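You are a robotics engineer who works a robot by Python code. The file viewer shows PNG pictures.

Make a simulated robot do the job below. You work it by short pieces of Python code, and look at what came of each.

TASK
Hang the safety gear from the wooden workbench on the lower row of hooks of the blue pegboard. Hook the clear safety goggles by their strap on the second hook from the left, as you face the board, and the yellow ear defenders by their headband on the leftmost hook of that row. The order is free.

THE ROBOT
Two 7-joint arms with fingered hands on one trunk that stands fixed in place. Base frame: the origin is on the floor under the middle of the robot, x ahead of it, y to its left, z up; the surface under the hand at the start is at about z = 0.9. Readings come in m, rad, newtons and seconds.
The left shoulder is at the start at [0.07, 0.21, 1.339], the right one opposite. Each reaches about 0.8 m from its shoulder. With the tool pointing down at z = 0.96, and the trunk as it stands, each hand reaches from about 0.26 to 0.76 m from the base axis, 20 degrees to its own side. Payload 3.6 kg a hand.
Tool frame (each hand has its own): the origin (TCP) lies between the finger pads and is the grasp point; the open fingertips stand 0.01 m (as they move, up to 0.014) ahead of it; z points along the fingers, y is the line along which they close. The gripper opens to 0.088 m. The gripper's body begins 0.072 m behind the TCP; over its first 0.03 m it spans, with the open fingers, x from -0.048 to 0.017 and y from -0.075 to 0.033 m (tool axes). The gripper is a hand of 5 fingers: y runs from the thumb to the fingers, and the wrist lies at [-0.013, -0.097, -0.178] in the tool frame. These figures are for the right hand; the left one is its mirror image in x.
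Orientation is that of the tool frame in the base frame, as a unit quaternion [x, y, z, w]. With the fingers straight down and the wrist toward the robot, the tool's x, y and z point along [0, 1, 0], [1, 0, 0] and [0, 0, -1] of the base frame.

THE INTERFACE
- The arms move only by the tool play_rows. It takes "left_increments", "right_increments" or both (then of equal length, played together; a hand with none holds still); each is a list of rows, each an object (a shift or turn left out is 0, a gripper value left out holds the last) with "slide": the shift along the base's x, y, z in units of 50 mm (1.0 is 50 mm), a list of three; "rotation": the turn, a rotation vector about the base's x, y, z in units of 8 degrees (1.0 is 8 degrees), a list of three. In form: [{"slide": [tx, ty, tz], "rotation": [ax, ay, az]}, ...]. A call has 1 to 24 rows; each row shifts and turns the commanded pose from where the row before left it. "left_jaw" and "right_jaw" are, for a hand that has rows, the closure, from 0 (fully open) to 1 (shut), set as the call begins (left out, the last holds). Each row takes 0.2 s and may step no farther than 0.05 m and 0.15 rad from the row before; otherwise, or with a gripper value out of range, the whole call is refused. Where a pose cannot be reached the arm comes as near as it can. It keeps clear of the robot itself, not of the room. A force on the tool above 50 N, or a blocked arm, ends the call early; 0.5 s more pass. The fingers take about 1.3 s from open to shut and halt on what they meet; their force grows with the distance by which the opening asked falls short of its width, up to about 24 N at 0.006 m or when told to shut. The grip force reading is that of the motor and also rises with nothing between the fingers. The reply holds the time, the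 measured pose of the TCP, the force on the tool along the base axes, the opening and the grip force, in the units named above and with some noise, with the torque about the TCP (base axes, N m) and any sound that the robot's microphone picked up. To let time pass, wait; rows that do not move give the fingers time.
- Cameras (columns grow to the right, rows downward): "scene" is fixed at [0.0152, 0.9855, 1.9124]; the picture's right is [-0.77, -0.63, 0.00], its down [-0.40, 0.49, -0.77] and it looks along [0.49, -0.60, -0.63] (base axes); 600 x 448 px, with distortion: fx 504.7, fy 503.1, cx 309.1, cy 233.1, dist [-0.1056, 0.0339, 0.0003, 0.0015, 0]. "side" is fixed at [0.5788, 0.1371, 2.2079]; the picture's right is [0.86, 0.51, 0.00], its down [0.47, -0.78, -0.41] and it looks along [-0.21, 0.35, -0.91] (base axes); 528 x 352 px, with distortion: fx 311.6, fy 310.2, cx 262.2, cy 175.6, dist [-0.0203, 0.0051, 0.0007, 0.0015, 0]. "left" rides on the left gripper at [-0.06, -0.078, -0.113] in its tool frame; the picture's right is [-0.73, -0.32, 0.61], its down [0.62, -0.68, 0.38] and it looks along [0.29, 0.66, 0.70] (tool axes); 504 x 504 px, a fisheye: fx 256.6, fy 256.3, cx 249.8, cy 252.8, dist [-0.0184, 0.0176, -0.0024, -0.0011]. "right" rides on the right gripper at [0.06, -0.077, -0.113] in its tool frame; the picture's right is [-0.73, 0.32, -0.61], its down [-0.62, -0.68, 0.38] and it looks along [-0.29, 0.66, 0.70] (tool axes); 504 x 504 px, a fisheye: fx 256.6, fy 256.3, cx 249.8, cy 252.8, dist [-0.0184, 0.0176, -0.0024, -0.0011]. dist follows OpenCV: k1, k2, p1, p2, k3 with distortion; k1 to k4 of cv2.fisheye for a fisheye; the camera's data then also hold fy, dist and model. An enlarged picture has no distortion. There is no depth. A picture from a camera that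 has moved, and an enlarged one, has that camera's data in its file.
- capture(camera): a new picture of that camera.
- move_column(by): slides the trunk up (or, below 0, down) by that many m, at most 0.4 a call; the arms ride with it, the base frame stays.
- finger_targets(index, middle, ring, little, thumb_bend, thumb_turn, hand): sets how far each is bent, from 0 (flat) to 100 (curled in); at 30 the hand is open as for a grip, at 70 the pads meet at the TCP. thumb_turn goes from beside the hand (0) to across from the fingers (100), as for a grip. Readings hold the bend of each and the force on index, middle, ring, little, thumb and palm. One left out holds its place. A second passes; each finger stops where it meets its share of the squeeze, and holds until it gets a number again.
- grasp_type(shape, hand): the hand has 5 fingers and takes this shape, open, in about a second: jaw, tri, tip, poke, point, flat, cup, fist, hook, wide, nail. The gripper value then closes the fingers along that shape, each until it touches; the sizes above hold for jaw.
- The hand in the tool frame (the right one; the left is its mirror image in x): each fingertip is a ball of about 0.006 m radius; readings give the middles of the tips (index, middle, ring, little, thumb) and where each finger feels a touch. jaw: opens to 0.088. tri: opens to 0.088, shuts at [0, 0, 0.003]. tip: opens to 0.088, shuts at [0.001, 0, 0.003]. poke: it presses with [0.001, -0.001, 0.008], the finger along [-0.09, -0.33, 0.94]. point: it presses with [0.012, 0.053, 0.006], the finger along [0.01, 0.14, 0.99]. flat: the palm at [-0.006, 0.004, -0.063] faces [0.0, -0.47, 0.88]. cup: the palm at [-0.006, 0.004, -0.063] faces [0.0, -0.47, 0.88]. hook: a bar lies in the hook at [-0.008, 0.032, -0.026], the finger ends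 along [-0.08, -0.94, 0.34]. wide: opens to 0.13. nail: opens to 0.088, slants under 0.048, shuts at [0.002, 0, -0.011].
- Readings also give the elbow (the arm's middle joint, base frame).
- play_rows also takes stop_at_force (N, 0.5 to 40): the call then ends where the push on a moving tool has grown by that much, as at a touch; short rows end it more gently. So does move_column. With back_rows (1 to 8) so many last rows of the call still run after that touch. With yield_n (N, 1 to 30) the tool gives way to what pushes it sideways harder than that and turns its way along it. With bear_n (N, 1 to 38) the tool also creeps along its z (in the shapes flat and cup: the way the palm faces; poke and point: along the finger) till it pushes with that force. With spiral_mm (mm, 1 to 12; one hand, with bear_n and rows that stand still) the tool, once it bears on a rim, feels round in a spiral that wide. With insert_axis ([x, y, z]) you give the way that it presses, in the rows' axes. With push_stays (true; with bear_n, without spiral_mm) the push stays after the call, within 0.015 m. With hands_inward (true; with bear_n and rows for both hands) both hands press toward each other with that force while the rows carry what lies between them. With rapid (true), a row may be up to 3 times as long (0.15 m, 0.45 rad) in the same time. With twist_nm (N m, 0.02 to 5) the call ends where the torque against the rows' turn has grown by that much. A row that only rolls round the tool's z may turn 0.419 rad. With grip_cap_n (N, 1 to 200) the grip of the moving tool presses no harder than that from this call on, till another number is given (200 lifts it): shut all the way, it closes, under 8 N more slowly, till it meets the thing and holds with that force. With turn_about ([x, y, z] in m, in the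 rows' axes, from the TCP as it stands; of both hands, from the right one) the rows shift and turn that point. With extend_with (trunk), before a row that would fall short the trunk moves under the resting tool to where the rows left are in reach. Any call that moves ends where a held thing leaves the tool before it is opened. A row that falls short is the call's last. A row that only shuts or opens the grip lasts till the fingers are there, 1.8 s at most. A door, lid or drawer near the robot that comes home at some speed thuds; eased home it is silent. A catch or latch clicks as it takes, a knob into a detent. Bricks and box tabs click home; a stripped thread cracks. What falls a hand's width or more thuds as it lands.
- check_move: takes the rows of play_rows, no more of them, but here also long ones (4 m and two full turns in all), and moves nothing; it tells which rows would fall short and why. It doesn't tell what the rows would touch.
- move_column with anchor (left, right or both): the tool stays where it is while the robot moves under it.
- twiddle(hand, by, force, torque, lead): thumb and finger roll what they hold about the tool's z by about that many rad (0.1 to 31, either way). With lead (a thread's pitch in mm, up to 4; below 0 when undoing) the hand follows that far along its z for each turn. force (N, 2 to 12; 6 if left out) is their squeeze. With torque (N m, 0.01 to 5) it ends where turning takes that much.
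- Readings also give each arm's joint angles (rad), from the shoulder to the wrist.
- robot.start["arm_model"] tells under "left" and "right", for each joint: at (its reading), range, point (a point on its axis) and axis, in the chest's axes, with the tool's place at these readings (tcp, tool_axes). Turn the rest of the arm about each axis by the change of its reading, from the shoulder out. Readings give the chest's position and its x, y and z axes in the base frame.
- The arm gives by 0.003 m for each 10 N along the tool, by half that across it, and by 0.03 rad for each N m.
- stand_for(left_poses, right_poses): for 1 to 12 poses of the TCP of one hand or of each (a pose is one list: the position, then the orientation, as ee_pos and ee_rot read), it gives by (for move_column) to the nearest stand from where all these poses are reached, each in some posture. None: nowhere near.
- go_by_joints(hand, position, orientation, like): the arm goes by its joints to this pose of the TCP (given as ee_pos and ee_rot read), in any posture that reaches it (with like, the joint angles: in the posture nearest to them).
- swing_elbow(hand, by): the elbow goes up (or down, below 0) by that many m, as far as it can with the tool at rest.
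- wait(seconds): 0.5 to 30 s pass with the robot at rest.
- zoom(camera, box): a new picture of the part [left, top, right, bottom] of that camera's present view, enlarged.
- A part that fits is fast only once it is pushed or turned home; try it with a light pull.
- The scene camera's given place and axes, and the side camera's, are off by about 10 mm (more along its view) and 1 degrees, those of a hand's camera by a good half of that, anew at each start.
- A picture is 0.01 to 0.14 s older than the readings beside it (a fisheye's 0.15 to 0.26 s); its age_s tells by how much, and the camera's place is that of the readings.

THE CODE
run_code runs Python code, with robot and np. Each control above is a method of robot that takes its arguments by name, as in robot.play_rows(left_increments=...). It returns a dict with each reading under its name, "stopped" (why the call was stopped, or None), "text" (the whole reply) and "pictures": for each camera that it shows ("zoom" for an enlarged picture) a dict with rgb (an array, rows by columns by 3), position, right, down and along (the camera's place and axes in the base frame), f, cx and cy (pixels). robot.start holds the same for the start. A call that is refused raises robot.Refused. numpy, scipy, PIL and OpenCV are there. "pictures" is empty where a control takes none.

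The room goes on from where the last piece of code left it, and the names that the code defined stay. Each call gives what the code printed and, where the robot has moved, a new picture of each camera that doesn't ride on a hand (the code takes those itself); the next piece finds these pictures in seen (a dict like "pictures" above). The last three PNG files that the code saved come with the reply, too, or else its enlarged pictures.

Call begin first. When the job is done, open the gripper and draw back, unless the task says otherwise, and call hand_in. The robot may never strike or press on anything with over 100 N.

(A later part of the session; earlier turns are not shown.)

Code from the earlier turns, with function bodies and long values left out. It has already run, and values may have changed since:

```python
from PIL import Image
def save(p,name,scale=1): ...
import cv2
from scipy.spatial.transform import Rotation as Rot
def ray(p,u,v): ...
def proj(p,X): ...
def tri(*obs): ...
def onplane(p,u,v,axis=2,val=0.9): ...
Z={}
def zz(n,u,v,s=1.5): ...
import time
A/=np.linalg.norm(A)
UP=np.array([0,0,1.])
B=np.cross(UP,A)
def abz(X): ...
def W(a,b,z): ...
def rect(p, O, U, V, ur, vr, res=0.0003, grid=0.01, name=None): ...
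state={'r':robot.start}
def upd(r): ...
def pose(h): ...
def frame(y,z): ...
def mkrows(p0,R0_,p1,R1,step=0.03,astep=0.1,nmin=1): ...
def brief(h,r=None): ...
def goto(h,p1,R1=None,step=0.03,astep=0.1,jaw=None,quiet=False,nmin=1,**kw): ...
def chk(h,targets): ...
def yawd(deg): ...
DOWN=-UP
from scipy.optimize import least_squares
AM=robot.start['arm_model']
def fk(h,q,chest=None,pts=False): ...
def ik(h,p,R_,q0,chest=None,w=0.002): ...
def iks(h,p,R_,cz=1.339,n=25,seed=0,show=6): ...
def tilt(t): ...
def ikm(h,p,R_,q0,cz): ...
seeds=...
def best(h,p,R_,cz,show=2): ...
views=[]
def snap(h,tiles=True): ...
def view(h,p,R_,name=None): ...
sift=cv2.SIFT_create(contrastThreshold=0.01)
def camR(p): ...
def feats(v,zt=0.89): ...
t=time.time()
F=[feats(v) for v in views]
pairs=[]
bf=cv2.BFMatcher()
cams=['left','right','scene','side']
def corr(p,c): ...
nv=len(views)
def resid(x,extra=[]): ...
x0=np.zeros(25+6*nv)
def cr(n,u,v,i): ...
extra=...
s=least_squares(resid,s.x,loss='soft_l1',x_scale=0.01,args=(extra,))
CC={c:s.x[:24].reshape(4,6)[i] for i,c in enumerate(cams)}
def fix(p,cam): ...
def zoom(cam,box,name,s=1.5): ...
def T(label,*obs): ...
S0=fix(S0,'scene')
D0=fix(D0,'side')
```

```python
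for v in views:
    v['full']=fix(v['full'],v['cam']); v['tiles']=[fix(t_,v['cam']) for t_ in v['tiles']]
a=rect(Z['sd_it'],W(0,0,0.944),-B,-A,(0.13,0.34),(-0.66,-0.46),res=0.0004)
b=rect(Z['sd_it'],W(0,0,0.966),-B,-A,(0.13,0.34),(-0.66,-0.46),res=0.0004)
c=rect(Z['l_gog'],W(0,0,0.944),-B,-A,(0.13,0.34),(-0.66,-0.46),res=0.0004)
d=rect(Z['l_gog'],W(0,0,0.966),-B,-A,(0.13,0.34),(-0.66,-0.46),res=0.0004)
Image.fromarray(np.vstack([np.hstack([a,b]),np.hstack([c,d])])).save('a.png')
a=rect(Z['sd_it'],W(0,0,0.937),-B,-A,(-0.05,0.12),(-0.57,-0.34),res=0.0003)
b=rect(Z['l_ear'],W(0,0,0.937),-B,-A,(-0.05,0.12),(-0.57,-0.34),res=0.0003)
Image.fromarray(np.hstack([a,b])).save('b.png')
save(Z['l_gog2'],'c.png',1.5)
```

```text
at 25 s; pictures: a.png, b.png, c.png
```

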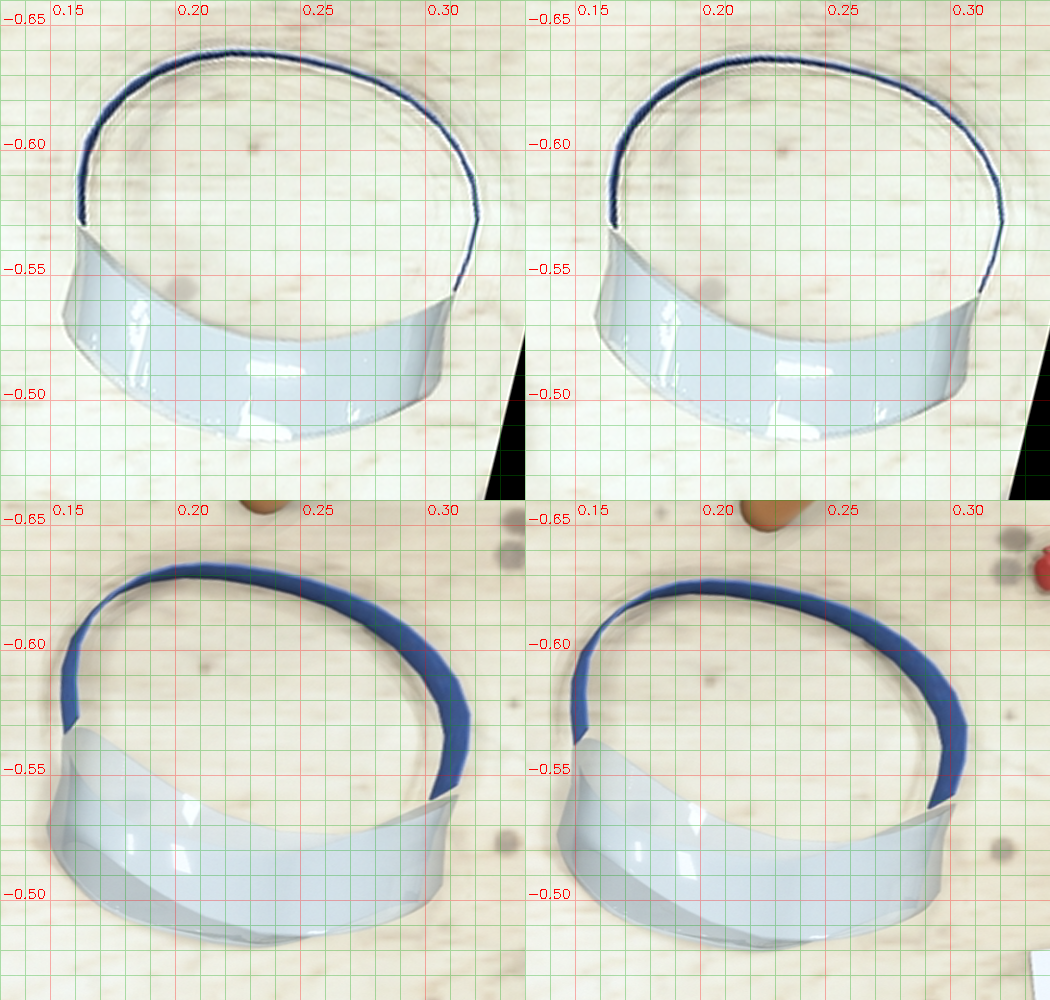

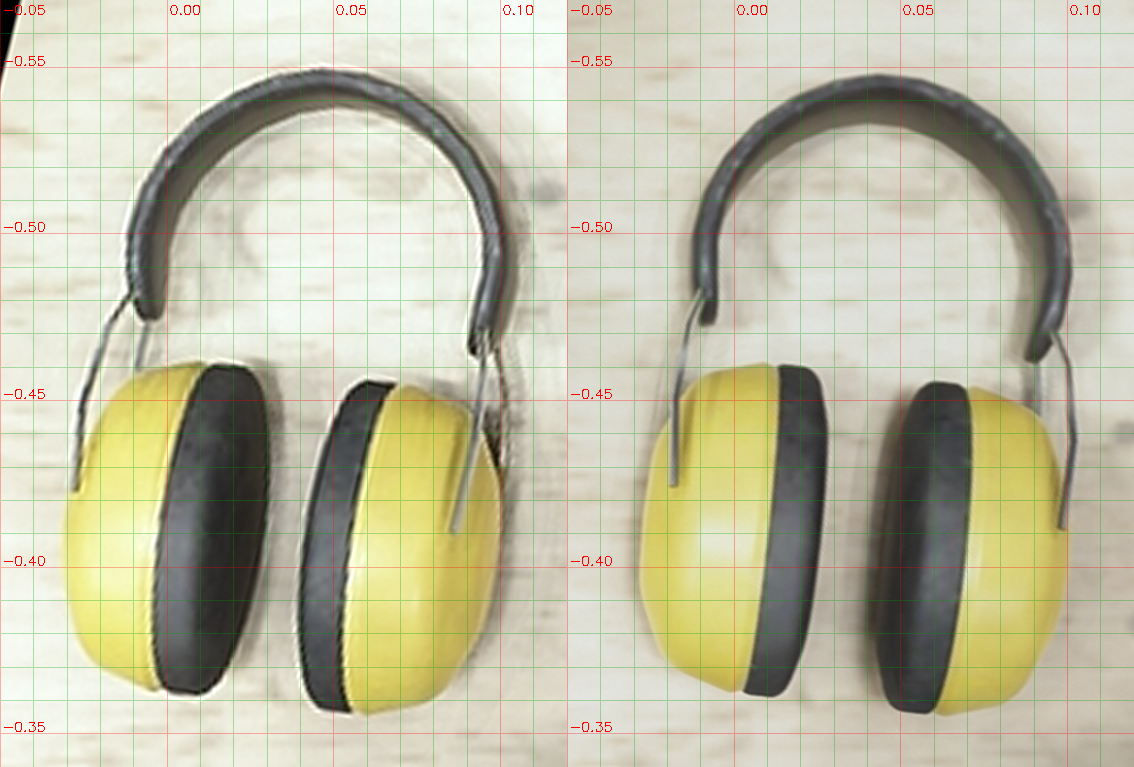

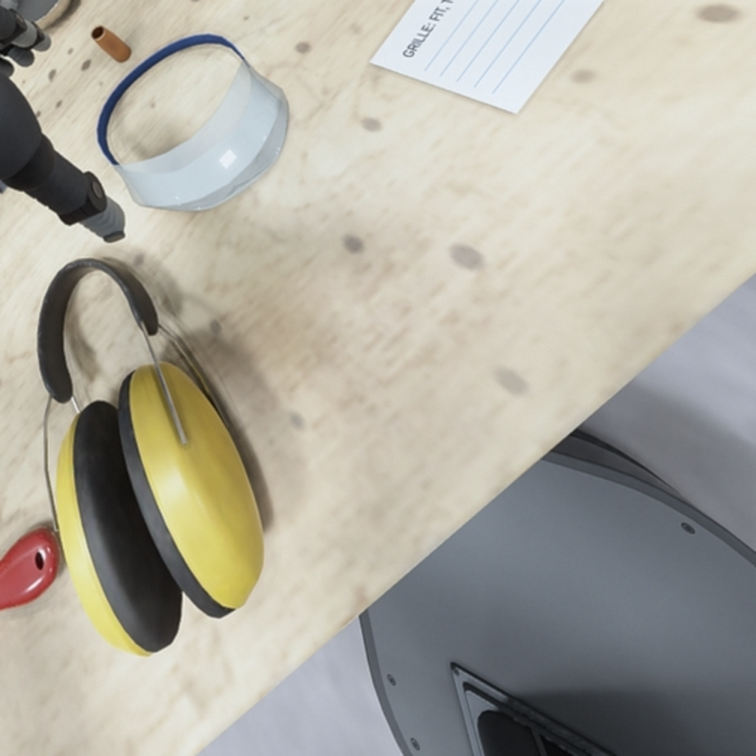

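```python
P1=W(0.70,0.22,1.38); vd=S0['position']-P1; vd/=np.linalg.norm(vd)
zt_=tilt(70); zt_=zt_-vd*(zt_@vd); zt_/=np.linalg.norm(zt_); R1=frame(np.cross(zt_,vd),zt_)
chk('left',[(P1,R1)])
goto('left',P1,R1)
def jaw(h,val,n=6,**kw):
    r=upd(robot.play_rows(**{h+'_increments':[{}]*n,h+'_jaw':val},**kw)); return r
def look(cam,X,half,name,s=1.5):
    p=fix(robot.capture(camera=cam)['pictures'][cam],cam); u,v=proj(p,X)[0]; H,Wd=p['rgb'].shape[:2]
    hv=half*H/Wd; u=np.clip(u,half,Wd-half); v=np.clip(v,hv,H-hv)
    return zoom(cam,[u-half,v-hv,u+half,v+hv],name,s)
ims=[]
for jv in (0.25,0.4,0.55):
    r=jaw('left',jv); print(jv,r['left_finger_gap'],r['left_fingertips'])
    P,R_=pose('left'); M=R_.as_matrix(); p=look('scene',P-0.04*M[:,2],85,'tmp')
    ims.append(rect(p,P,M[:,1],M[:,2],(-0.07,0.07),(-0.11,0.02),res=0.0003))
Image.fromarray(np.hstack(ims)).save('a.png')
```

```text
every row is in reach
left fingertips at the last pose, as now bent (base frame): [[0.382, 0.63, 1.409], [0.376, 0.636, 1.42], [0.368, 0.64, 1.431], [0.352, 0.634, 1.442], [0.311, 0.667, 1.349]]
left t 27.5 stopped None pos [0.3437 0.6484 1.3816] abz [0.6997 0.2214 1.3816] 
  y_abz [ 0.23 -0.73  0.64] z_abz [ 0.97  0.18 -0.15] F_abz [ 0.5 -0.6  0.1] T [ 0.04 -0.02  0.03] gap 0.0879 gf 0.0 ff [0.1, 0.0, 0.0, 0.0, 0.0, 0.1] 
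  q [0.545, 2.447, -1.243, 2.105, -0.969, -0.969, 2.18] elbow [-0.0371, 0.428, 1.5305] chest z 1.3379
  err 0.0022 m 0.008 rad
0.25 0.0658 [[-0.0055, 0.0386, 0.0032], [0.0091, 0.0399, 0.0024], [0.0233, 0.0397, 0.0], [0.0367, 0.0394, -0.0115], [-0.0002, -0.0395, 0.0019]]
0.4 0.052 [[-0.0052, 0.0331, 0.0036], [0.009, 0.0334, 0.0034], [0.0231, 0.033, 0.0002], [0.0358, 0.0347, -0.0105], [-0.0002, -0.0331, 0.0019]]
0.55 0.0394 [[-0.005, 0.026, 0.0029], [0.0091, 0.0263, 0.003], [0.0226, 0.0262, 0.0002], [0.0355, 0.0274, -0.0101], [0.0, -0.0263, 0.0026]]
at 33 s; pictures: scene, side, tmp.png, a.png
```

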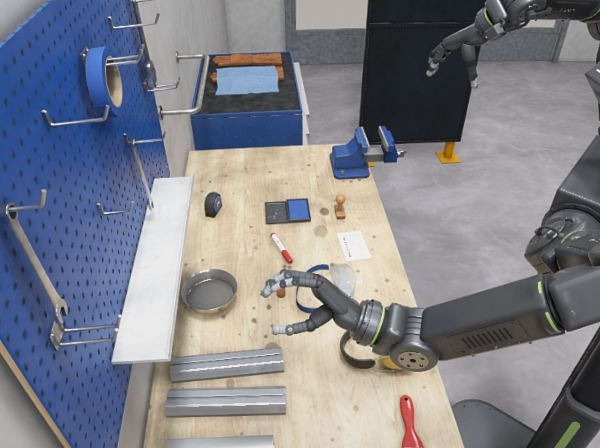

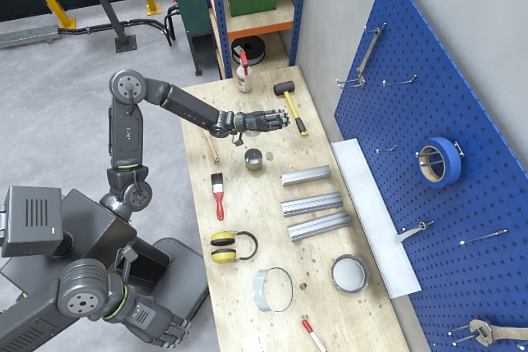

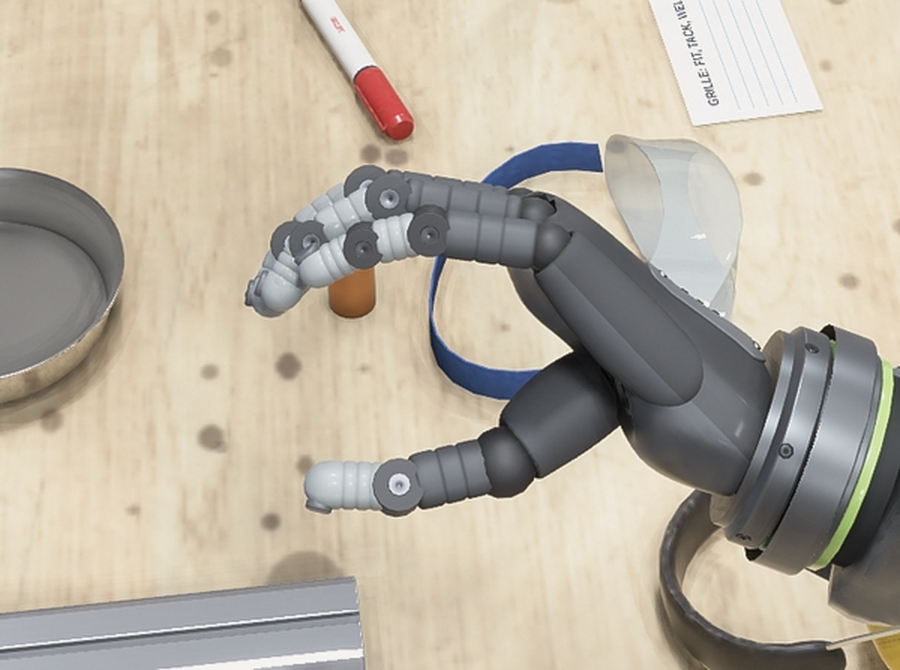

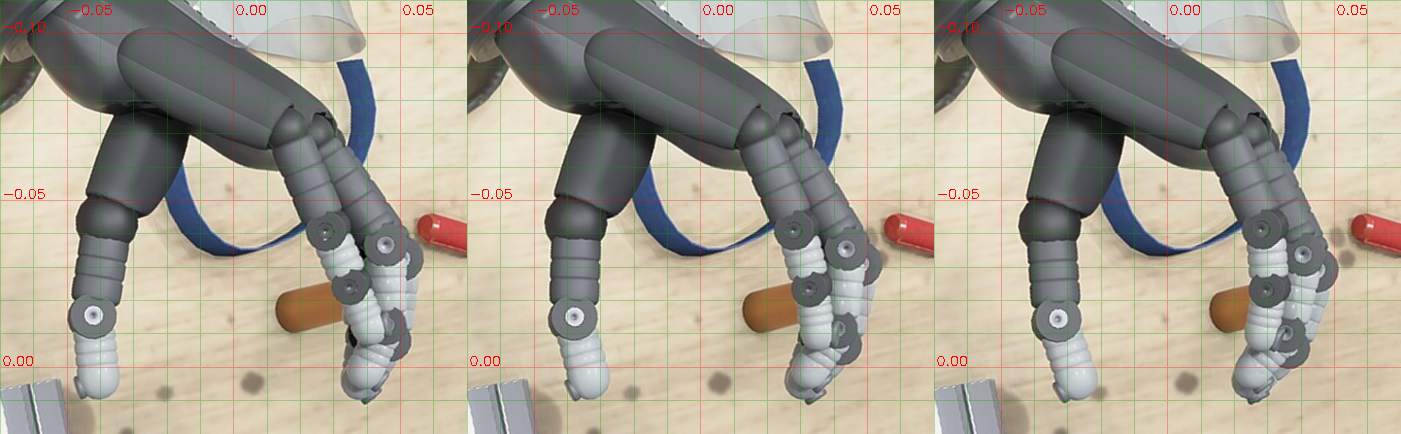

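```python
def overlay(p,curves,name,s=1.5,dots=False):
    im=cv2.resize(p['rgb'].astype(np.uint8),None,fx=s,fy=s,interpolation=cv2.INTER_CUBIC)
    cols=[(255,0,0),(0,170,0),(255,0,255),(255,128,0),(0,200,200)]
    for i,c in enumerate(curves):
        px=(proj(p,c)+.5)*s-.5
        if dots or len(px)==1:
            for q in px: cv2.circle(im,tuple(int(round(x)) for x in q),2,cols[i%5],-1)
        else: cv2.polylines(im,[np.round(px).astype(np.int32)],False,cols[i%5],1)
    if name: Image.fromarray(im).save(name)
    return im
edge=[(446,283),(432,315),(425,350),(425,380),(432,415),(447,447),(460,468)]
cur=[np.array([onplane(*zz('sd_it',u,v),2,z) for u,v in edge]) for z in (0.955,0.965,0.975)]
overlay(Z['sc_it'],cur,'a.png',dots=True)
T('band end L top',zz('sc_it',510,563),zz('sd_it',292,71),zz('l_ear',197,364),zz('r_it',88,399))
T('band end R top',zz('sc_it',494,380),zz('sd_it',306,206),zz('l_ear',243,180),zz('r_it',346,388))
T('wire end L bottom',zz('sc_it',654,613),(Z['l_ear'],0,0)) if False else None
print(abz(onplane(*zz('sc_it',654,613),2,0.903)))
T('spanner jaw L',zz('sc_h1',252,245),zz('l4_h1',338,345))
T('spanner jaw R',zz('sc_h1',290,193),zz('l4_h1',410,318),zz('sd_h1',405,226))
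T('spanner jaw L2',zz('sd_h1',389,176),zz('l4_h1',338,345))
```

```text
band end L top [0.3364 0.3432 0.9403] abz [0.4805 0.0089 0.9403] [0.0012, 0.0039, 0.0023, 0.0012]
band end R top [0.4014 0.2597 0.9406] abz [ 0.4683 -0.0962  0.9406] [0.0015, 0.002, 0.0003, 0.0008]
[0.4118 0.0156 0.903 ]
spanner jaw L [0.4776 0.8712 1.4581] abz [0.9513 0.2864 1.4581] [0.0003, 0.0003]
spanner jaw R [0.4889 0.8603 1.4528] abz [0.9518 0.2707 1.4528] [0.0007, 0.0003, 0.0007]
spanner jaw L2 [0.4782 0.8709 1.4582] abz [0.9516 0.2858 1.4582] [0.0004, 0.0004]
at 33 s; pictures: a.png
```

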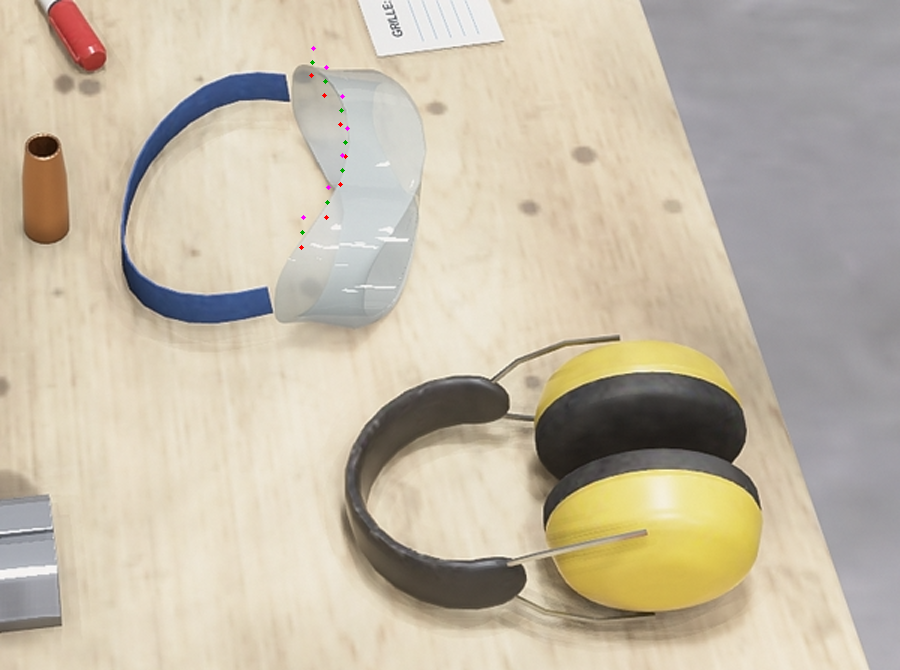

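```python
look('scene',W(0.90,0.17,1.225),45,'sc_sh'); look('side',W(0.90,0.17,1.225),30,'sd_sh')
ga=np.cos(np.radians(10.1))*A-np.sin(np.radians(10.1))*B; gb=np.cross(UP,ga)
Gc=W(0.5053,-0.2275,0.953)-0.004*gb; RG=frame(ga,DOWN)
RH=frame(UP,tilt(82))
chk('left',[(W(0.62,0.0,1.25),frame(A,tilt(30))),(Gc+0.12*UP,RG),(Gc,RG),(Gc+0.14*UP,RG),(W(0.62,-0.08,1.22),frame(A,tilt(40))),(W(0.76,0.017,1.335),RH),(W(0.91,0.017,1.335),RH),(W(0.91,0.017,1.29),RH),(W(0.76,0.017,1.29),RH)]);
```

```text
left hand would fall short: row 2, 3, 4, 5, 6, 7, 9 (row 2: joint 1, 2 at its end (1 is at the shoulder); short by 0.006 m and 0.017 rad; another posture of the arm reaches the last pose; with extend_with the robot looks for a place from which the rows are in reach)
left fingertips at the last pose, as now bent (base frame): [[0.537, 0.546, 1.315], [0.528, 0.556, 1.315], [0.516, 0.564, 1.315], [0.5, 0.567, 1.319], [0.528, 0.545, 1.262]]
at 33 s; pictures: scene, side, sc_sh.png, sd_sh.png
```

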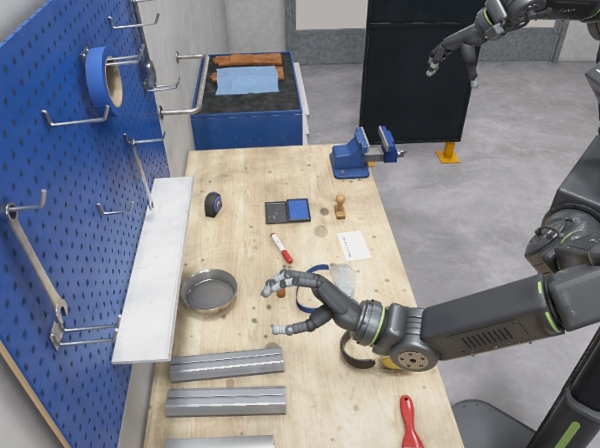

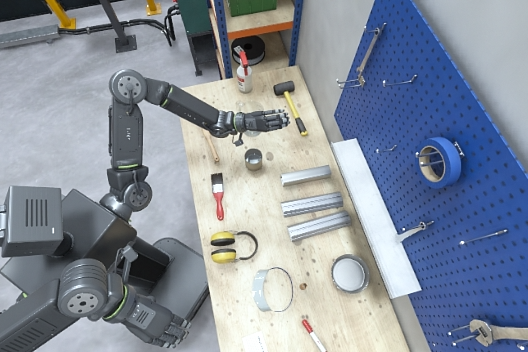

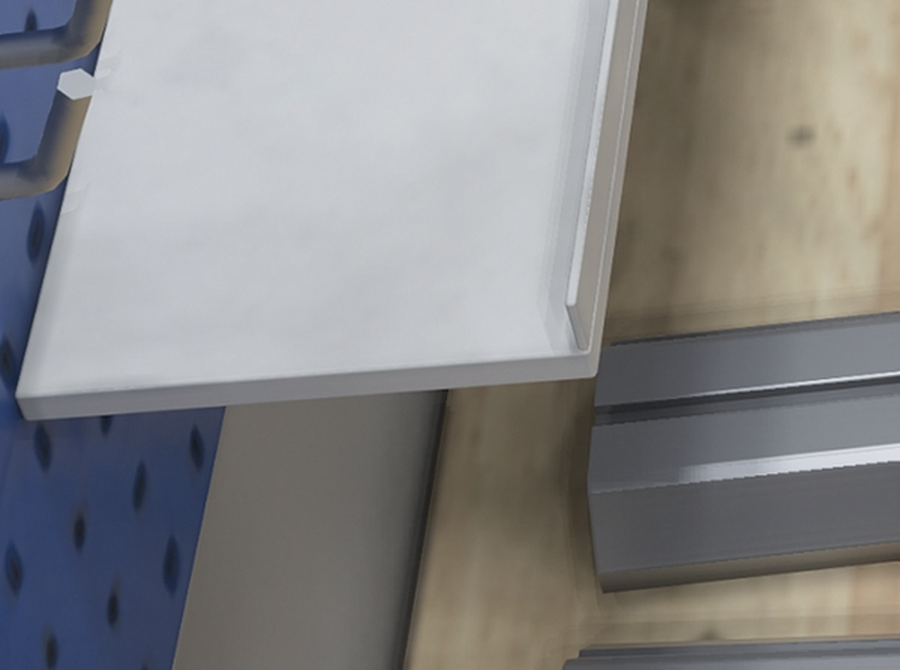

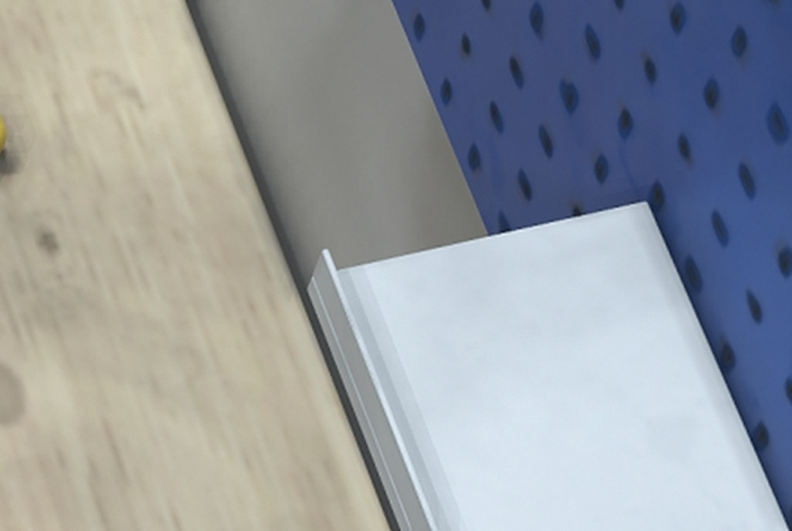

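```python
T('lip top',zz('sc_sh',571,304),zz('sd_sh',325,251)); T('shelf back',zz('sc_sh',19,397),zz('sd_sh',646,203))
def follow(h,q,targets,cz,verbose=True):
    lo,hi=np.array(AM[h]['range']).T; ch=np.array([0.0024,0.0013,cz]); p0,M0=fk(h,q,ch); R0_=Rot.from_matrix(M0); worst=9; we=0; out=[]
    for p1,R1 in targets:
        rv=(R1*R0_.inv()).as_rotvec(); n=int(max(1,np.linalg.norm(p1-p0)/0.05,np.linalg.norm(rv)/0.15))
        for k in range(1,n+1):
            p=p0+(p1-p0)*k/n; Mt=(Rot.from_rotvec(rv*k/n)*R0_).as_matrix(); qp=q.copy()
            def f(q):
                pp,M=fk(h,q,ch); m=np.minimum(q-lo,hi-q)
                return np.r_[pp-p,0.2*cv2.Rodrigues(M@Mt.T)[0].ravel(),0.006*np.exp(-m/0.2),0.002*(q-qp)]
            s_=least_squares(f,np.clip(q,lo+1e-4,hi-1e-4),bounds=(lo,hi),max_nfev=20); q=s_.x
            worst=min(worst,np.min(np.minimum(q-lo,hi-q))); we=max(we,np.linalg.norm(s_.fun[:6]))
        out.append(q.round(2)); p0,R0_=p1,R1
        if verbose: print('     ',q.round(2),'elbow',fk(h,q,ch,True)[2][3].round(2))
    print('   worst margin %.2f err %.4f'%(worst,we)); return out
gpath=[(Gc,RG),(Gc+0.14*UP,RG),(W(0.62,-0.08,1.22),frame(A,tilt(40))),(W(0.76,0.017,1.335),RH),(W(0.91,0.017,1.335),RH),(W(0.91,0.017,1.29),RH),(W(0.76,0.017,1.29),RH)]
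for cz in (1.339,1.40):
    o=[ikm('left',Gc+0.12*UP,RG,s_,cz) for s_ in seeds+[np.array([1.64,0.41,-2.44,1.7,0.9,-1.15,2.44])]]; seenq=[]
    for q,e,m,el in o:
        if e<0.002 and not any(np.abs(q-x).max()<0.2 for x in seenq):
            seenq.append(q); print('cz',cz,'start',q.round(2),m.round(2)); follow('left',q,gpath,cz)
```

```text
lip top [0.5028 0.7403 1.2394] abz [0.8775 0.1754 1.2394] [0.0003, 0.0003]
shelf back [0.5709 0.8082 1.2251] abz [0.9737 0.1761 1.2251] [0.0003, 0.0003]
cz 1.339 start [ 1.95  0.57 -2.34  1.96 -2.13  1.22 -0.99] 0.19
      [ 1.58  0.53 -2.29  1.77 -2.39  1.19 -0.9 ] elbow [0.35 0.35 1.32]
      [ 2.    0.58 -2.35  1.98 -2.08  1.22 -1.01] elbow [0.32 0.36 1.43]
      [ 2.37  1.31 -2.57  2.3  -2.86  1.41 -1.28] elbow [0.15 0.5  1.39]
      [ 2.55  1.21 -2.57  1.88 -2.86  1.41 -1.44] elbow [0.16 0.49 1.43]
      [ 1.85  0.7  -2.57  0.71 -2.86  1.07 -0.92] elbow [0.31 0.4  1.38]
      [ 1.36  0.51 -2.57  0.03 -2.86  0.9  -0.68] elbow [0.33 0.35 1.26]
      [ 1.22  0.39 -2.57  0.03 -2.86  1.41 -0.59] elbow [0.33 0.31 1.22]
   worst margin 0.00 err 0.1675
cz 1.339 start [ 1.95  0.57 -2.34  1.96  1.01 -1.22  2.16] 0.19
      [ 1.58  0.54 -2.29  1.77  0.75 -1.19  2.24] elbow [0.35 0.35 1.32]
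      [ 2.01  0.58 -2.35  1.98  1.06 -1.22  2.13] elbow [0.32 0.36 1.43]
      [ 2.37  1.33 -2.57  2.31  0.26 -1.41  1.86] elbow [0.15 0.5  1.39]
      [ 0.19  0.6   0.32  1.94 -0.88 -0.62  1.1 ] elbow [0.15 0.39 1.1 ]
      [ 0.68  0.7   0.12  1.15 -1.49 -0.37  1.79] elbow [0.24 0.41 1.18]
      [ 0.62  0.73  0.03  1.09 -1.63 -0.48  2.04] elbow [0.23 0.41 1.17]
      [ 0.08  0.65  0.26  1.89 -1.1  -0.68  1.41] elbow [0.12 0.4  1.1 ]
   worst margin 0.00 err 0.0428
cz 1.4 start [ 1.76  0.56 -2.32  1.88 -2.27  1.21 -0.93] 0.2
      [ 1.4   0.49 -2.25  1.6  -2.5   1.14 -0.89] elbow [0.34 0.34 1.33]
      [ 1.82  0.57 -2.33  1.91 -2.23  1.22 -0.95] elbow [0.34 0.36 1.45]
      [ 2.2   1.2  -2.57  2.23 -2.86  1.41 -1.11] elbow [0.19 0.49 1.45]
      [ 2.37  1.15 -2.57  1.8  -2.86  1.41 -1.28] elbow [0.19 0.48 1.48]
      [ 1.33  0.51 -2.57  0.03 -2.86  0.92 -0.65] elbow [0.33 0.34 1.31]
      [ 1.24  0.5  -2.57  0.03 -2.86  0.96 -0.58] elbow [0.32 0.34 1.29]
      [ 1.09  0.39 -2.57  0.03 -2.86  1.41 -0.48] elbow [0.32 0.31 1.25]
   worst margin 0.00 err 0.1500
cz 1.4 start [ 1.76  0.56 -2.32  1.88  0.87 -1.21  2.21] 0.2
      [ 1.38  0.5  -2.23  1.6   0.64 -1.15  2.24] elbow [0.34 0.34 1.33]
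      [ 1.82  0.57 -2.33  1.91  0.91 -1.22  2.19] elbow [0.34 0.36 1.45]
      [ 2.15  1.28 -2.57  2.26  0.13 -1.41  2.03] elbow [0.17 0.5  1.44]
      [ 0.1   0.54  0.31  1.86 -1.19 -0.57  1.41] elbow [0.12 0.37 1.14]
      [ 0.61  0.74 -0.01  1.06 -1.67 -0.51  2.12] elbow [0.22 0.42 1.23]
      [ 0.59  0.74 -0.1   0.95 -1.78 -0.62  2.31] elbow [0.22 0.41 1.23]
      [ 0.02  0.58  0.23  1.78 -1.39 -0.66  1.68] elbow [0.1  0.38 1.15]
   worst margin 0.00 err 0.0428
at 33 s; pictures: none, as the robot has not moved
```

```python
def ori(yaw,t):
    d=yawd(yaw); t=np.radians(t); return frame(np.cos(t)*d+np.sin(t)*UP,np.sin(t)*d-np.cos(t)*UP)
def selfmotion(h,q,p,R_,cz,dq3,n):
    lo,hi=np.array(AM[h]['range']).T; ch=np.array([0.0024,0.0013,cz]); Mt=R_.as_matrix(); out=[]
    for k in range(n):
        t3=q[2]+dq3
        def f(x):
            pp,M=fk(h,x,ch); return np.r_[pp-p,0.2*cv2.Rodrigues(M@Mt.T)[0].ravel(),0.05*(x[2]-t3)]
        q=least_squares(f,q,max_nfev=30).x; out.append(q)
        print('     ',q.round(2),'m %.2f'%np.min(np.minimum(q-lo,hi-q)),'elbow',fk(h,q,ch,True)[2][3].round(2))
    return out
PM=np.array([0.52,0.42,1.15]); RM=ori(20,35)
q0=np.array([1.58,0.54,-2.29,1.77,0.75,-1.19,2.24])
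o=follow('left',q0,[(Gc+0.14*UP,RG),(PM,RM)],1.339)
o2=selfmotion('left',o[-1],PM,RM,1.339,0.25,9)
follow('left',o2[6],gpath[3:],1.339);
```

```text
[ 2.    0.58 -2.35  1.98  1.06 -1.22  2.13] elbow [0.32 0.36 1.43]
      [ 1.68  1.54 -2.04  2.16 -0.02 -0.95  1.71] elbow [0.11 0.52 1.33]
   worst margin 0.12 err 0.0004
      [ 1.44  1.54 -1.79  2.16 -0.02 -0.95  1.7 ] m 0.35 elbow [0.11 0.52 1.33]
      [ 1.19  1.54 -1.54  2.16 -0.02 -0.95  1.7 ] m 0.35 elbow [0.11 0.52 1.33]
      [ 0.95  1.54 -1.29  2.16 -0.01 -0.95  1.69] m 0.35 elbow [0.11 0.52 1.32]
      [ 0.7   1.54 -1.04  2.16 -0.01 -0.95  1.67] m 0.35 elbow [0.1  0.52 1.32]
      [ 0.46  1.53 -0.79  2.16 -0.01 -0.95  1.66] m 0.35 elbow [0.1  0.52 1.32]
      [ 0.22  1.51 -0.54  2.16 -0.   -0.95  1.64] m 0.35 elbow [0.1  0.52 1.31]
      [-0.    1.48 -0.29  2.16  0.01 -0.95  1.58] m 0.35 elbow [0.1  0.51 1.3 ]
      [-0.16  1.31 -0.04  2.16  0.05 -0.96  1.37] m 0.35 elbow [0.09 0.51 1.26]
      [-0.07  0.77  0.21  2.16  0.15 -1.02  0.68] m 0.35 elbow [0.08 0.43 1.12]
      [ 0.08  0.94  0.14  1.94 -0.89 -0.91  1.44] elbow [0.11 0.46 1.16]
      [ 0.68  0.85 -0.13  1.15 -1.3  -0.53  1.85] elbow [0.22 0.44 1.2 ]
      [ 0.63  0.85 -0.18  1.09 -1.44 -0.6   2.05] elbow [0.22 0.44 1.19]
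      [ 0.04  0.81  0.16  1.89 -1.07 -0.83  1.52] elbow [0.11 0.43 1.13]
   worst margin 0.22 err 0.0001
at 33 s; pictures: none, as the robot has not moved
```

```python
PM=np.array([0.50,0.42,1.20]); RM=ori(20,30)
goto('left',PM,RM,jaw=0.2)
q,e,m=ik('left',PM,RM,np.array([2.1,1.0,-2.3,2.16,0.2,-1.0,2.0])); print(q,e,m)
r=upd(robot.go_by_joints(hand='left',position=PM.tolist(),orientation=RM.as_quat().tolist(),like=q.tolist())); print(r['text'][:300]); brief('left')
chk('left',[(Gc+0.12*UP,RG),(Gc,RG),(Gc+0.14*UP,RG),(PM,RM)]+gpath[3:]);
```

```text
left t 36.1 stopped None pos [0.4989 0.4213 1.1987] abz [ 0.6511 -0.0493  1.1987] 
  y_abz [ 0.79 -0.36  0.5 ] z_abz [ 0.46 -0.2  -0.87] F_abz [ 0.1  0.  -0.1] T [0.   0.   0.01] gap 0.0717 gf 0.0 ff [0.0, 0.0, 0.1, 0.0, 0.0, 0.0] 
  q [-0.056, 1.927, -0.279, 2.262, 0.225, -0.887, 1.868] elbow [0.1036, 0.5008, 1.4347] chest z 1.3404
  err 0.0021 m 0.009 rad
[ 2.08958493  1.64799415 -2.19656364  2.25370865  0.343458   -0.99717293
  1.37242099] 3.8621020608164164e-05 0.2595613496521736
clock: 39.8
left_ee_pos: [0.4994, 0.4196, 1.2007]
left_ee_rot: [0.553, 0.792, 0.211, 0.149]
left_contact_force: [0.0, 0.5, 0.9]
left_torque: [-0.02, 0.03, 0.02]
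left_finger_gap: 0.0717
left_grasp_force: 0.1
left_shape: jaw
left_bend: [38.0, 38.0, 38.0, 38.0, 37.0, 99.0]
left_finger forces: [0.1, 0.0
left t 39.8 stopped None pos [0.4994 0.4196 1.2007] abz [ 0.6503 -0.0509  1.2007] 
  y_abz [ 0.79 -0.36  0.5 ] z_abz [ 0.45 -0.21 -0.87] F_abz [0.4 0.4 0.9] T [0.01 0.04 0.02] gap 0.0717 gf 0.1 ff [0.1, 0.0, 0.0, 0.1, 0.0, 0.1] 
  q [1.515, 1.632, -1.618, 2.258, 0.363, -0.993, 1.401] elbow [0.0813, 0.5196, 1.3331] chest z 1.3341
every row is in reach
left fingertips at the last pose, as now bent (base frame): [[0.54, 0.548, 1.329], [0.531, 0.558, 1.33], [0.519, 0.566, 1.331], [0.5, 0.566, 1.333], [0.528, 0.543, 1.247]]
at 40 s; pictures: scene, side
```

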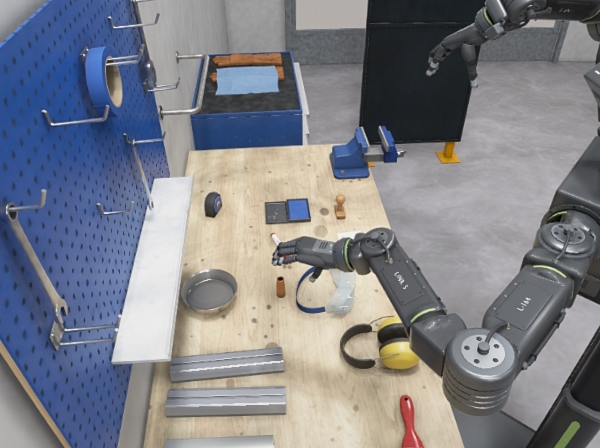

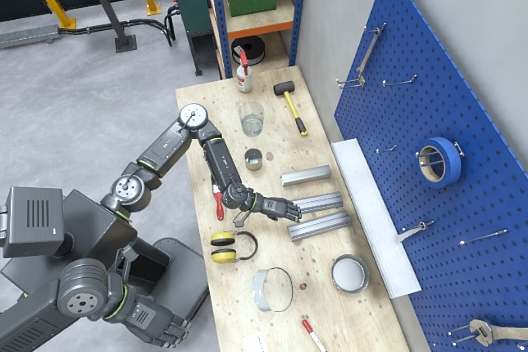

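```python
goto('left',Gc+0.12*UP,RG,step=0.03); goto('left',Gc+0.045*UP,RG,step=0.015,quiet=True); goto('left',Gc+0.045*UP,RG)
upd(robot.wait(seconds=0.5))
look('scene',Gc,55,'a'); look('left',Gc,110,'b'); look('right',Gc,50,'c');
```

```text
left t 42.2 stopped None pos [0.5222 0.1875 1.074 ] abz [ 0.5038 -0.2324  1.074 ] 
  y_abz [ 0.98 -0.18 -0.  ] z_abz [-0. -0. -1.] F_abz [ 0.4 -0.1 -0.7] T [-0.02  0.02 -0.03] gap 0.0717 gf 0.0 ff [0.0, 0.1, 0.0, 0.1, 0.0, 0.1] 
  q [1.862, 0.642, -2.213, 1.977, 0.972, -1.318, 2.098] elbow [0.3263, 0.3752, 1.3953] chest z 1.3356
  err 0.0016 m 0.003 rad
left t 45.0 stopped None pos [0.5231 0.1883 0.9984] abz [ 0.505  -0.2325  0.9984] 
  y_abz [ 0.98 -0.18  0.  ] z_abz [ 0.  0. -1.] F_abz [-0.2  0.1 -0.5] T [ 0.01 -0.04 -0.03] gap 0.0717 gf 0.0 ff [0.1, 0.1, 0.1, 0.0, 0.0, 0.1] 
  q [1.696, 0.578, -2.272, 1.871, 0.827, -1.243, 2.199] elbow [0.3411, 0.3586, 1.3484] chest z 1.3372
  err 0.0012 m 0.002 rad
at 45 s; pictures: scene, side, a.png, b.png, c.png
```

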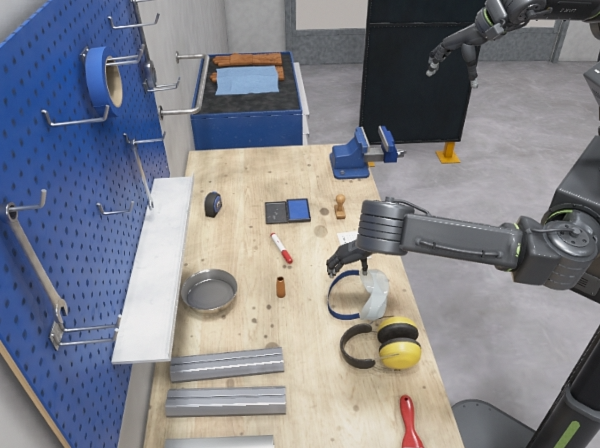

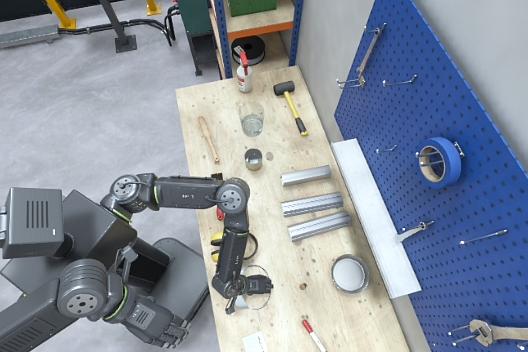

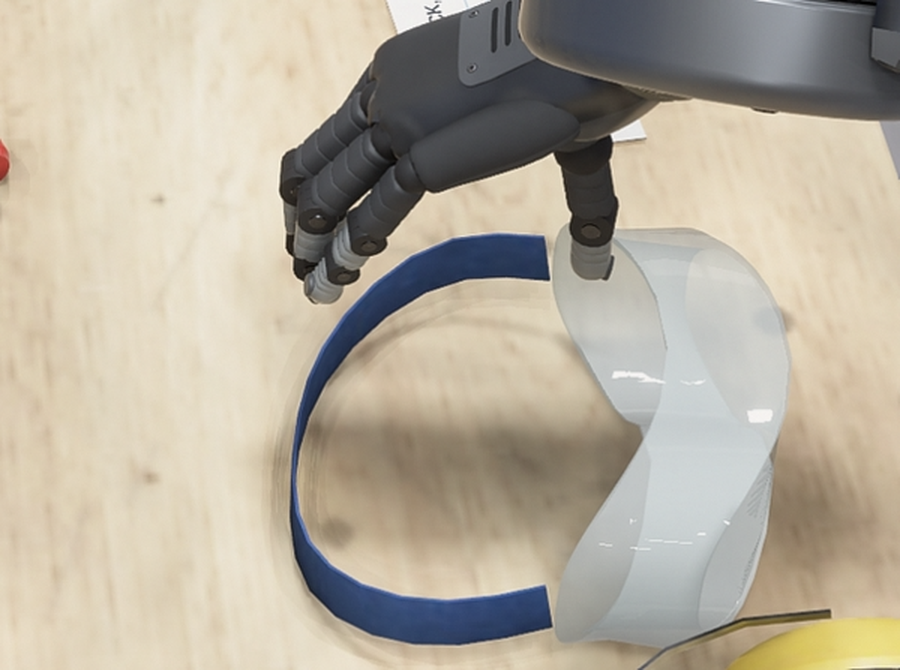

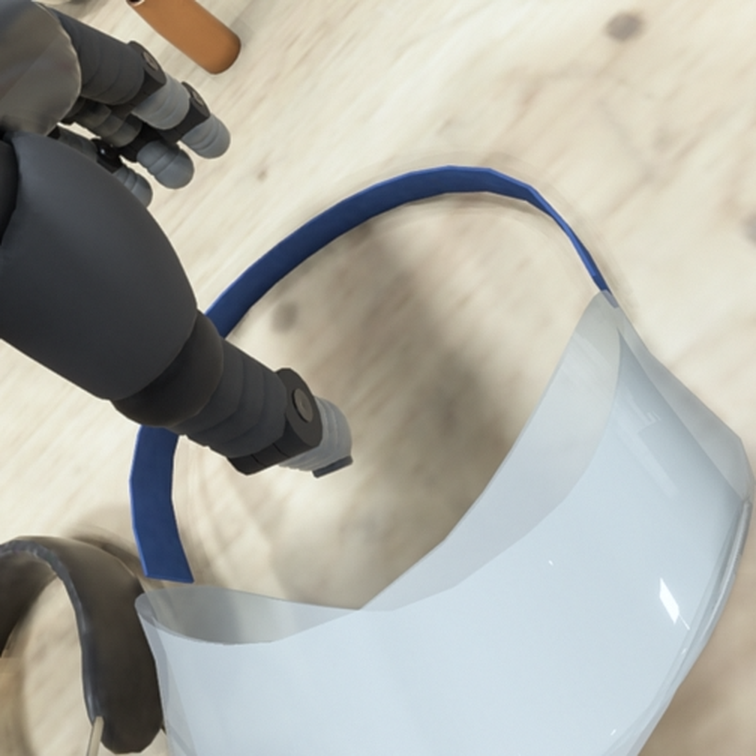

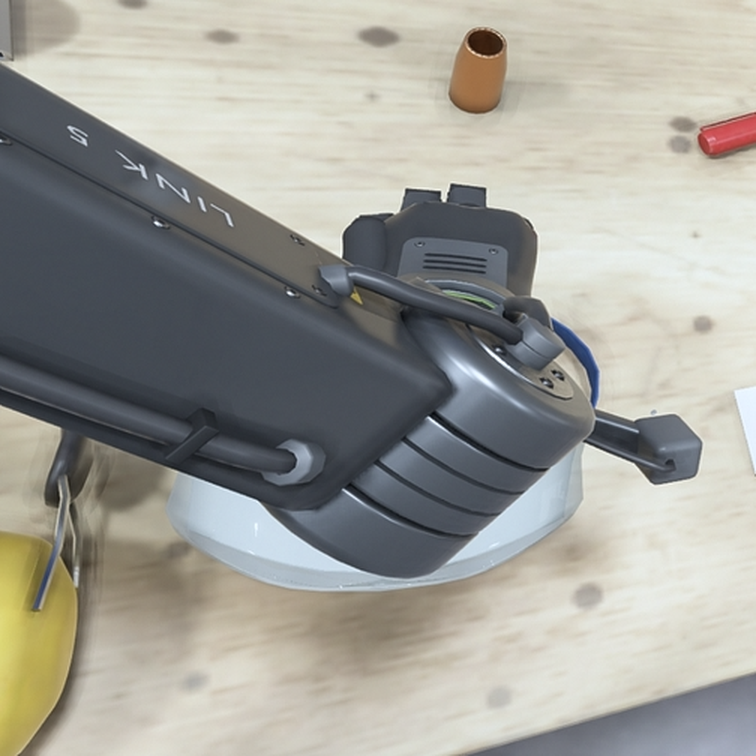

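```python
print(state['r']['text'][-600:])
goto('left',Gc+0.12*UP,RG,step=0.02,quiet=True)
goto('left',PM,RM,step=0.03)
upd(robot.wait(seconds=1.0))
zoom('side',[190,220,325,320],'sd_it2'); zoom('scene',[280,250,440,380],'sc_it2'); zoom('right',[0,215,135,350],'r_it2')
a=rect(Z['sd_it2'],W(0,0,0.944),-B,-A,(0.08,0.36),(-0.66,-0.38),res=0.0005)
b=rect(Z['r_it2'],W(0,0,0.944),-B,-A,(0.08,0.36),(-0.66,-0.38),res=0.0005)
Image.fromarray(np.hstack([a,b])).save('a.png')
save(Z['sd_it2'],'b.png',1.5); save(Z['sc_it2'],'c.png',1.5)
```

```text
, 0.01]
right_finger_gap: 0.0875
right_grasp_force: 0.0
right_shape: jaw
right_bend: [30.0, 30.0, 30.0, 30.0, 30.0, 97.0]
right_finger forces: [0.0, 0.0, 0.1, 0.1, 0.0, 0.0]
right_fingertips: [[0.0055, 0.0485, 0.0024], [-0.01, 0.0497, 0.0028], [-0.0227, 0.0505, 0.0005], [-0.0365, 0.048, -0.0159], [-0.0002, -0.0503, 0.0007]]
right_joint angles: [2.829, 0.18, -1.963, 1.499, -0.941, 1.393, -2.004]
right_elbow: [0.1742, -0.2393, 1.6262]
trunk travel left (down, up): [-0.873, 0.067]
chest position: [0.0037, 0.001, 1.3372]
chest axes: [[1.0, 0.0, -0.0025], [0.0, 1.0, -0.0007], [0.0025, 0.0007, 1.0]]
left t 49.3 stopped None pos [0.4989 0.4211 1.1986] abz [ 0.651  -0.0495  1.1986] 
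  y_abz [ 0.79 -0.36  0.5 ] z_abz [ 0.45 -0.21 -0.87] F_abz [ 0.  -0.6 -0.7] T [ 0.01 -0.01 -0.02] gap 0.0717 gf 0.1 ff [0.0, 0.0, 0.0, 0.1, 0.0, 0.0] 
  q [2.086, 1.649, -2.189, 2.26, 0.346, -1.004, 1.374] elbow [0.077, 0.5175, 1.3255] chest z 1.3376
  err 0.0021 m 0.004 rad
at 50 s; pictures: scene, side, a.png, b.png, c.png
```

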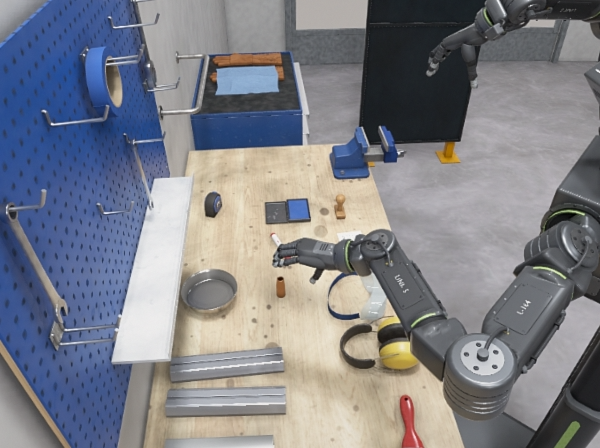

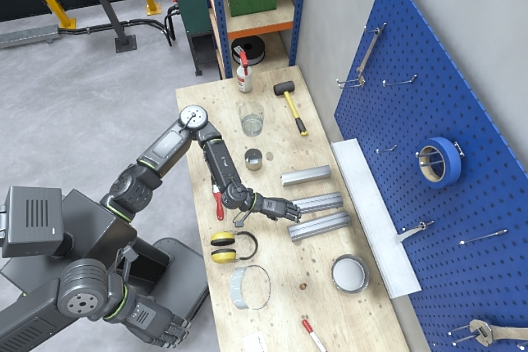

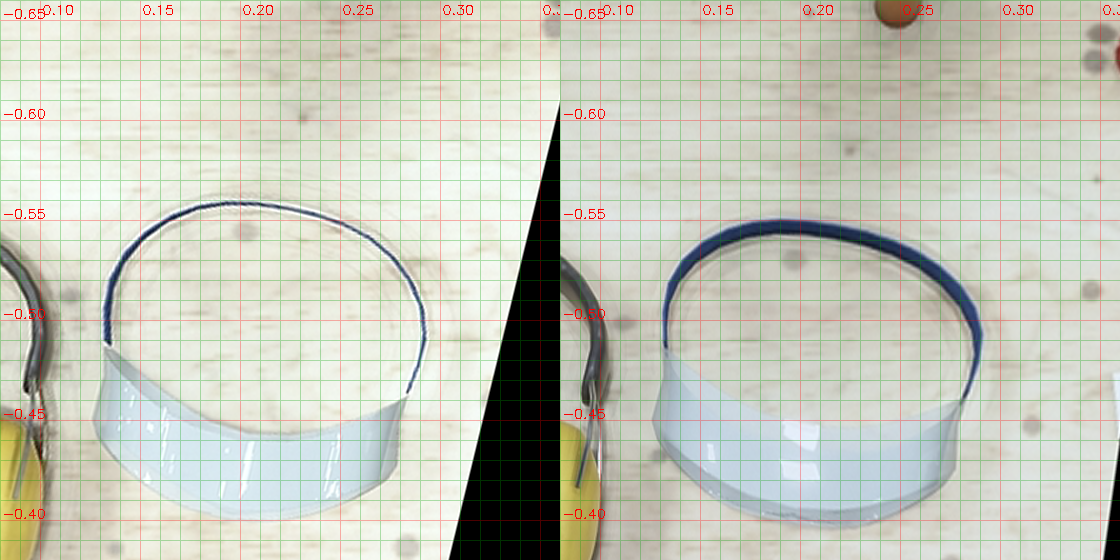

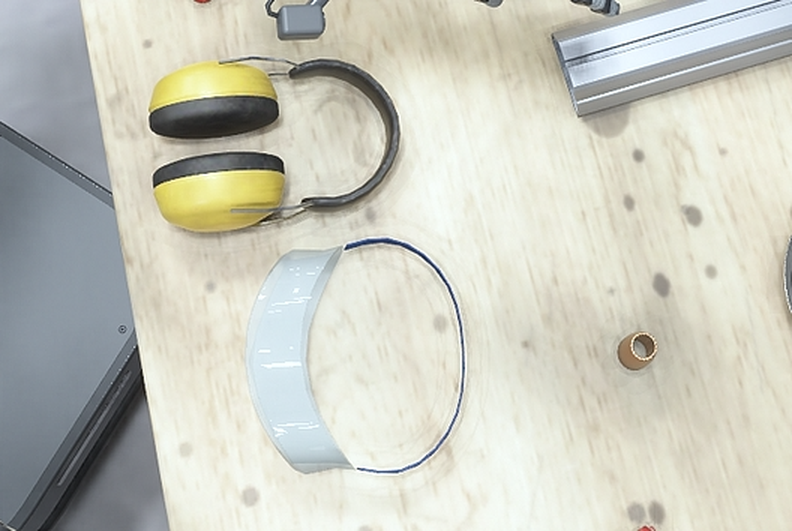

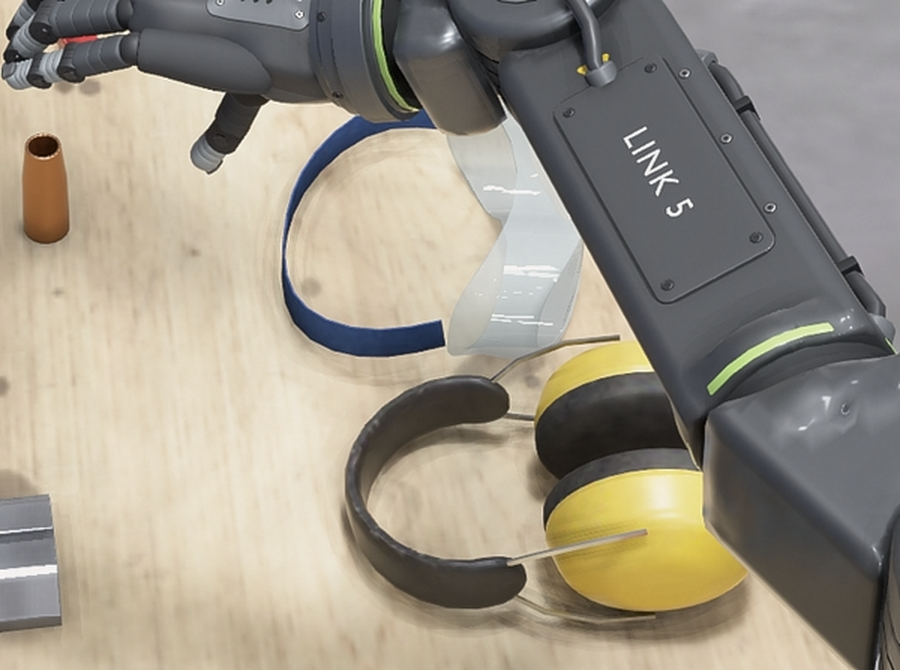

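```python
ga=np.cos(np.radians(9.1))*A-np.sin(np.radians(9.1))*B; gb=np.cross(UP,ga)
Gb=W(0.4252,-0.2004,0.953); Gc=Gb-0.004*gb; RG=frame(ga,DOWN)
r=chk('left',[(Gc+0.12*UP,RG),(Gc,RG),(Gc+0.14*UP,RG),(PM,RM)]+gpath[3:])
if 'every row' in r['text']:
    goto('left',Gc+0.12*UP,RG,step=0.02); look('scene',Gc,55,'a')
    goto('left',Gc+0.045*UP,RG,step=0.015)
    upd(robot.wait(seconds=1.0))
    look('scene',Gc,55,'b'); look('left',Gc,110,'c')
```

```text
every row is in reach
left fingertips at the last pose, as now bent (base frame): [[0.54, 0.547, 1.331], [0.53, 0.557, 1.331], [0.518, 0.565, 1.332], [0.5, 0.565, 1.334], [0.528, 0.543, 1.249]]
left t 54.2 stopped None pos [0.4477 0.1505 1.0743] abz [ 0.4248 -0.2066  1.0743] 
  y_abz [ 0.99 -0.16  0.  ] z_abz [ 0. -0. -1.] F_abz [-0.1 -0.4  0. ] T [-0.01 -0.01 -0.01] gap 0.0717 gf 0.0 ff [0.0, 0.0, 0.0, 0.0, 0.2, 0.0] 
  q [2.005, 0.459, -2.367, 2.218, 1.04, -1.339, 2.463] elbow [0.3336, 0.33, 1.4394] chest z 1.3395
  err 0.0026 m 0.005 rad
left t 55.8 stopped None pos [0.4438 0.1508 0.9971] abz [ 0.4222 -0.2036  0.9971] 
  y_abz [ 0.99 -0.15  0.  ] z_abz [ 0.  0. -1.] F_abz [0.6 0.4 0.1] T [ 0.01  0.01 -0.03] gap 0.0717 gf 0.0 ff [0.0, 0.0, 0.1, 0.0, 0.0, 0.1] 
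  q [1.81, 0.386, -2.443, 2.114, 0.873, -1.309, 2.588] elbow [0.3562, 0.3082, 1.3853] chest z 1.3393
  err 0.0026 m 0.006 rad
at 57 s; pictures: scene, side, a.png, b.png, c.png
```

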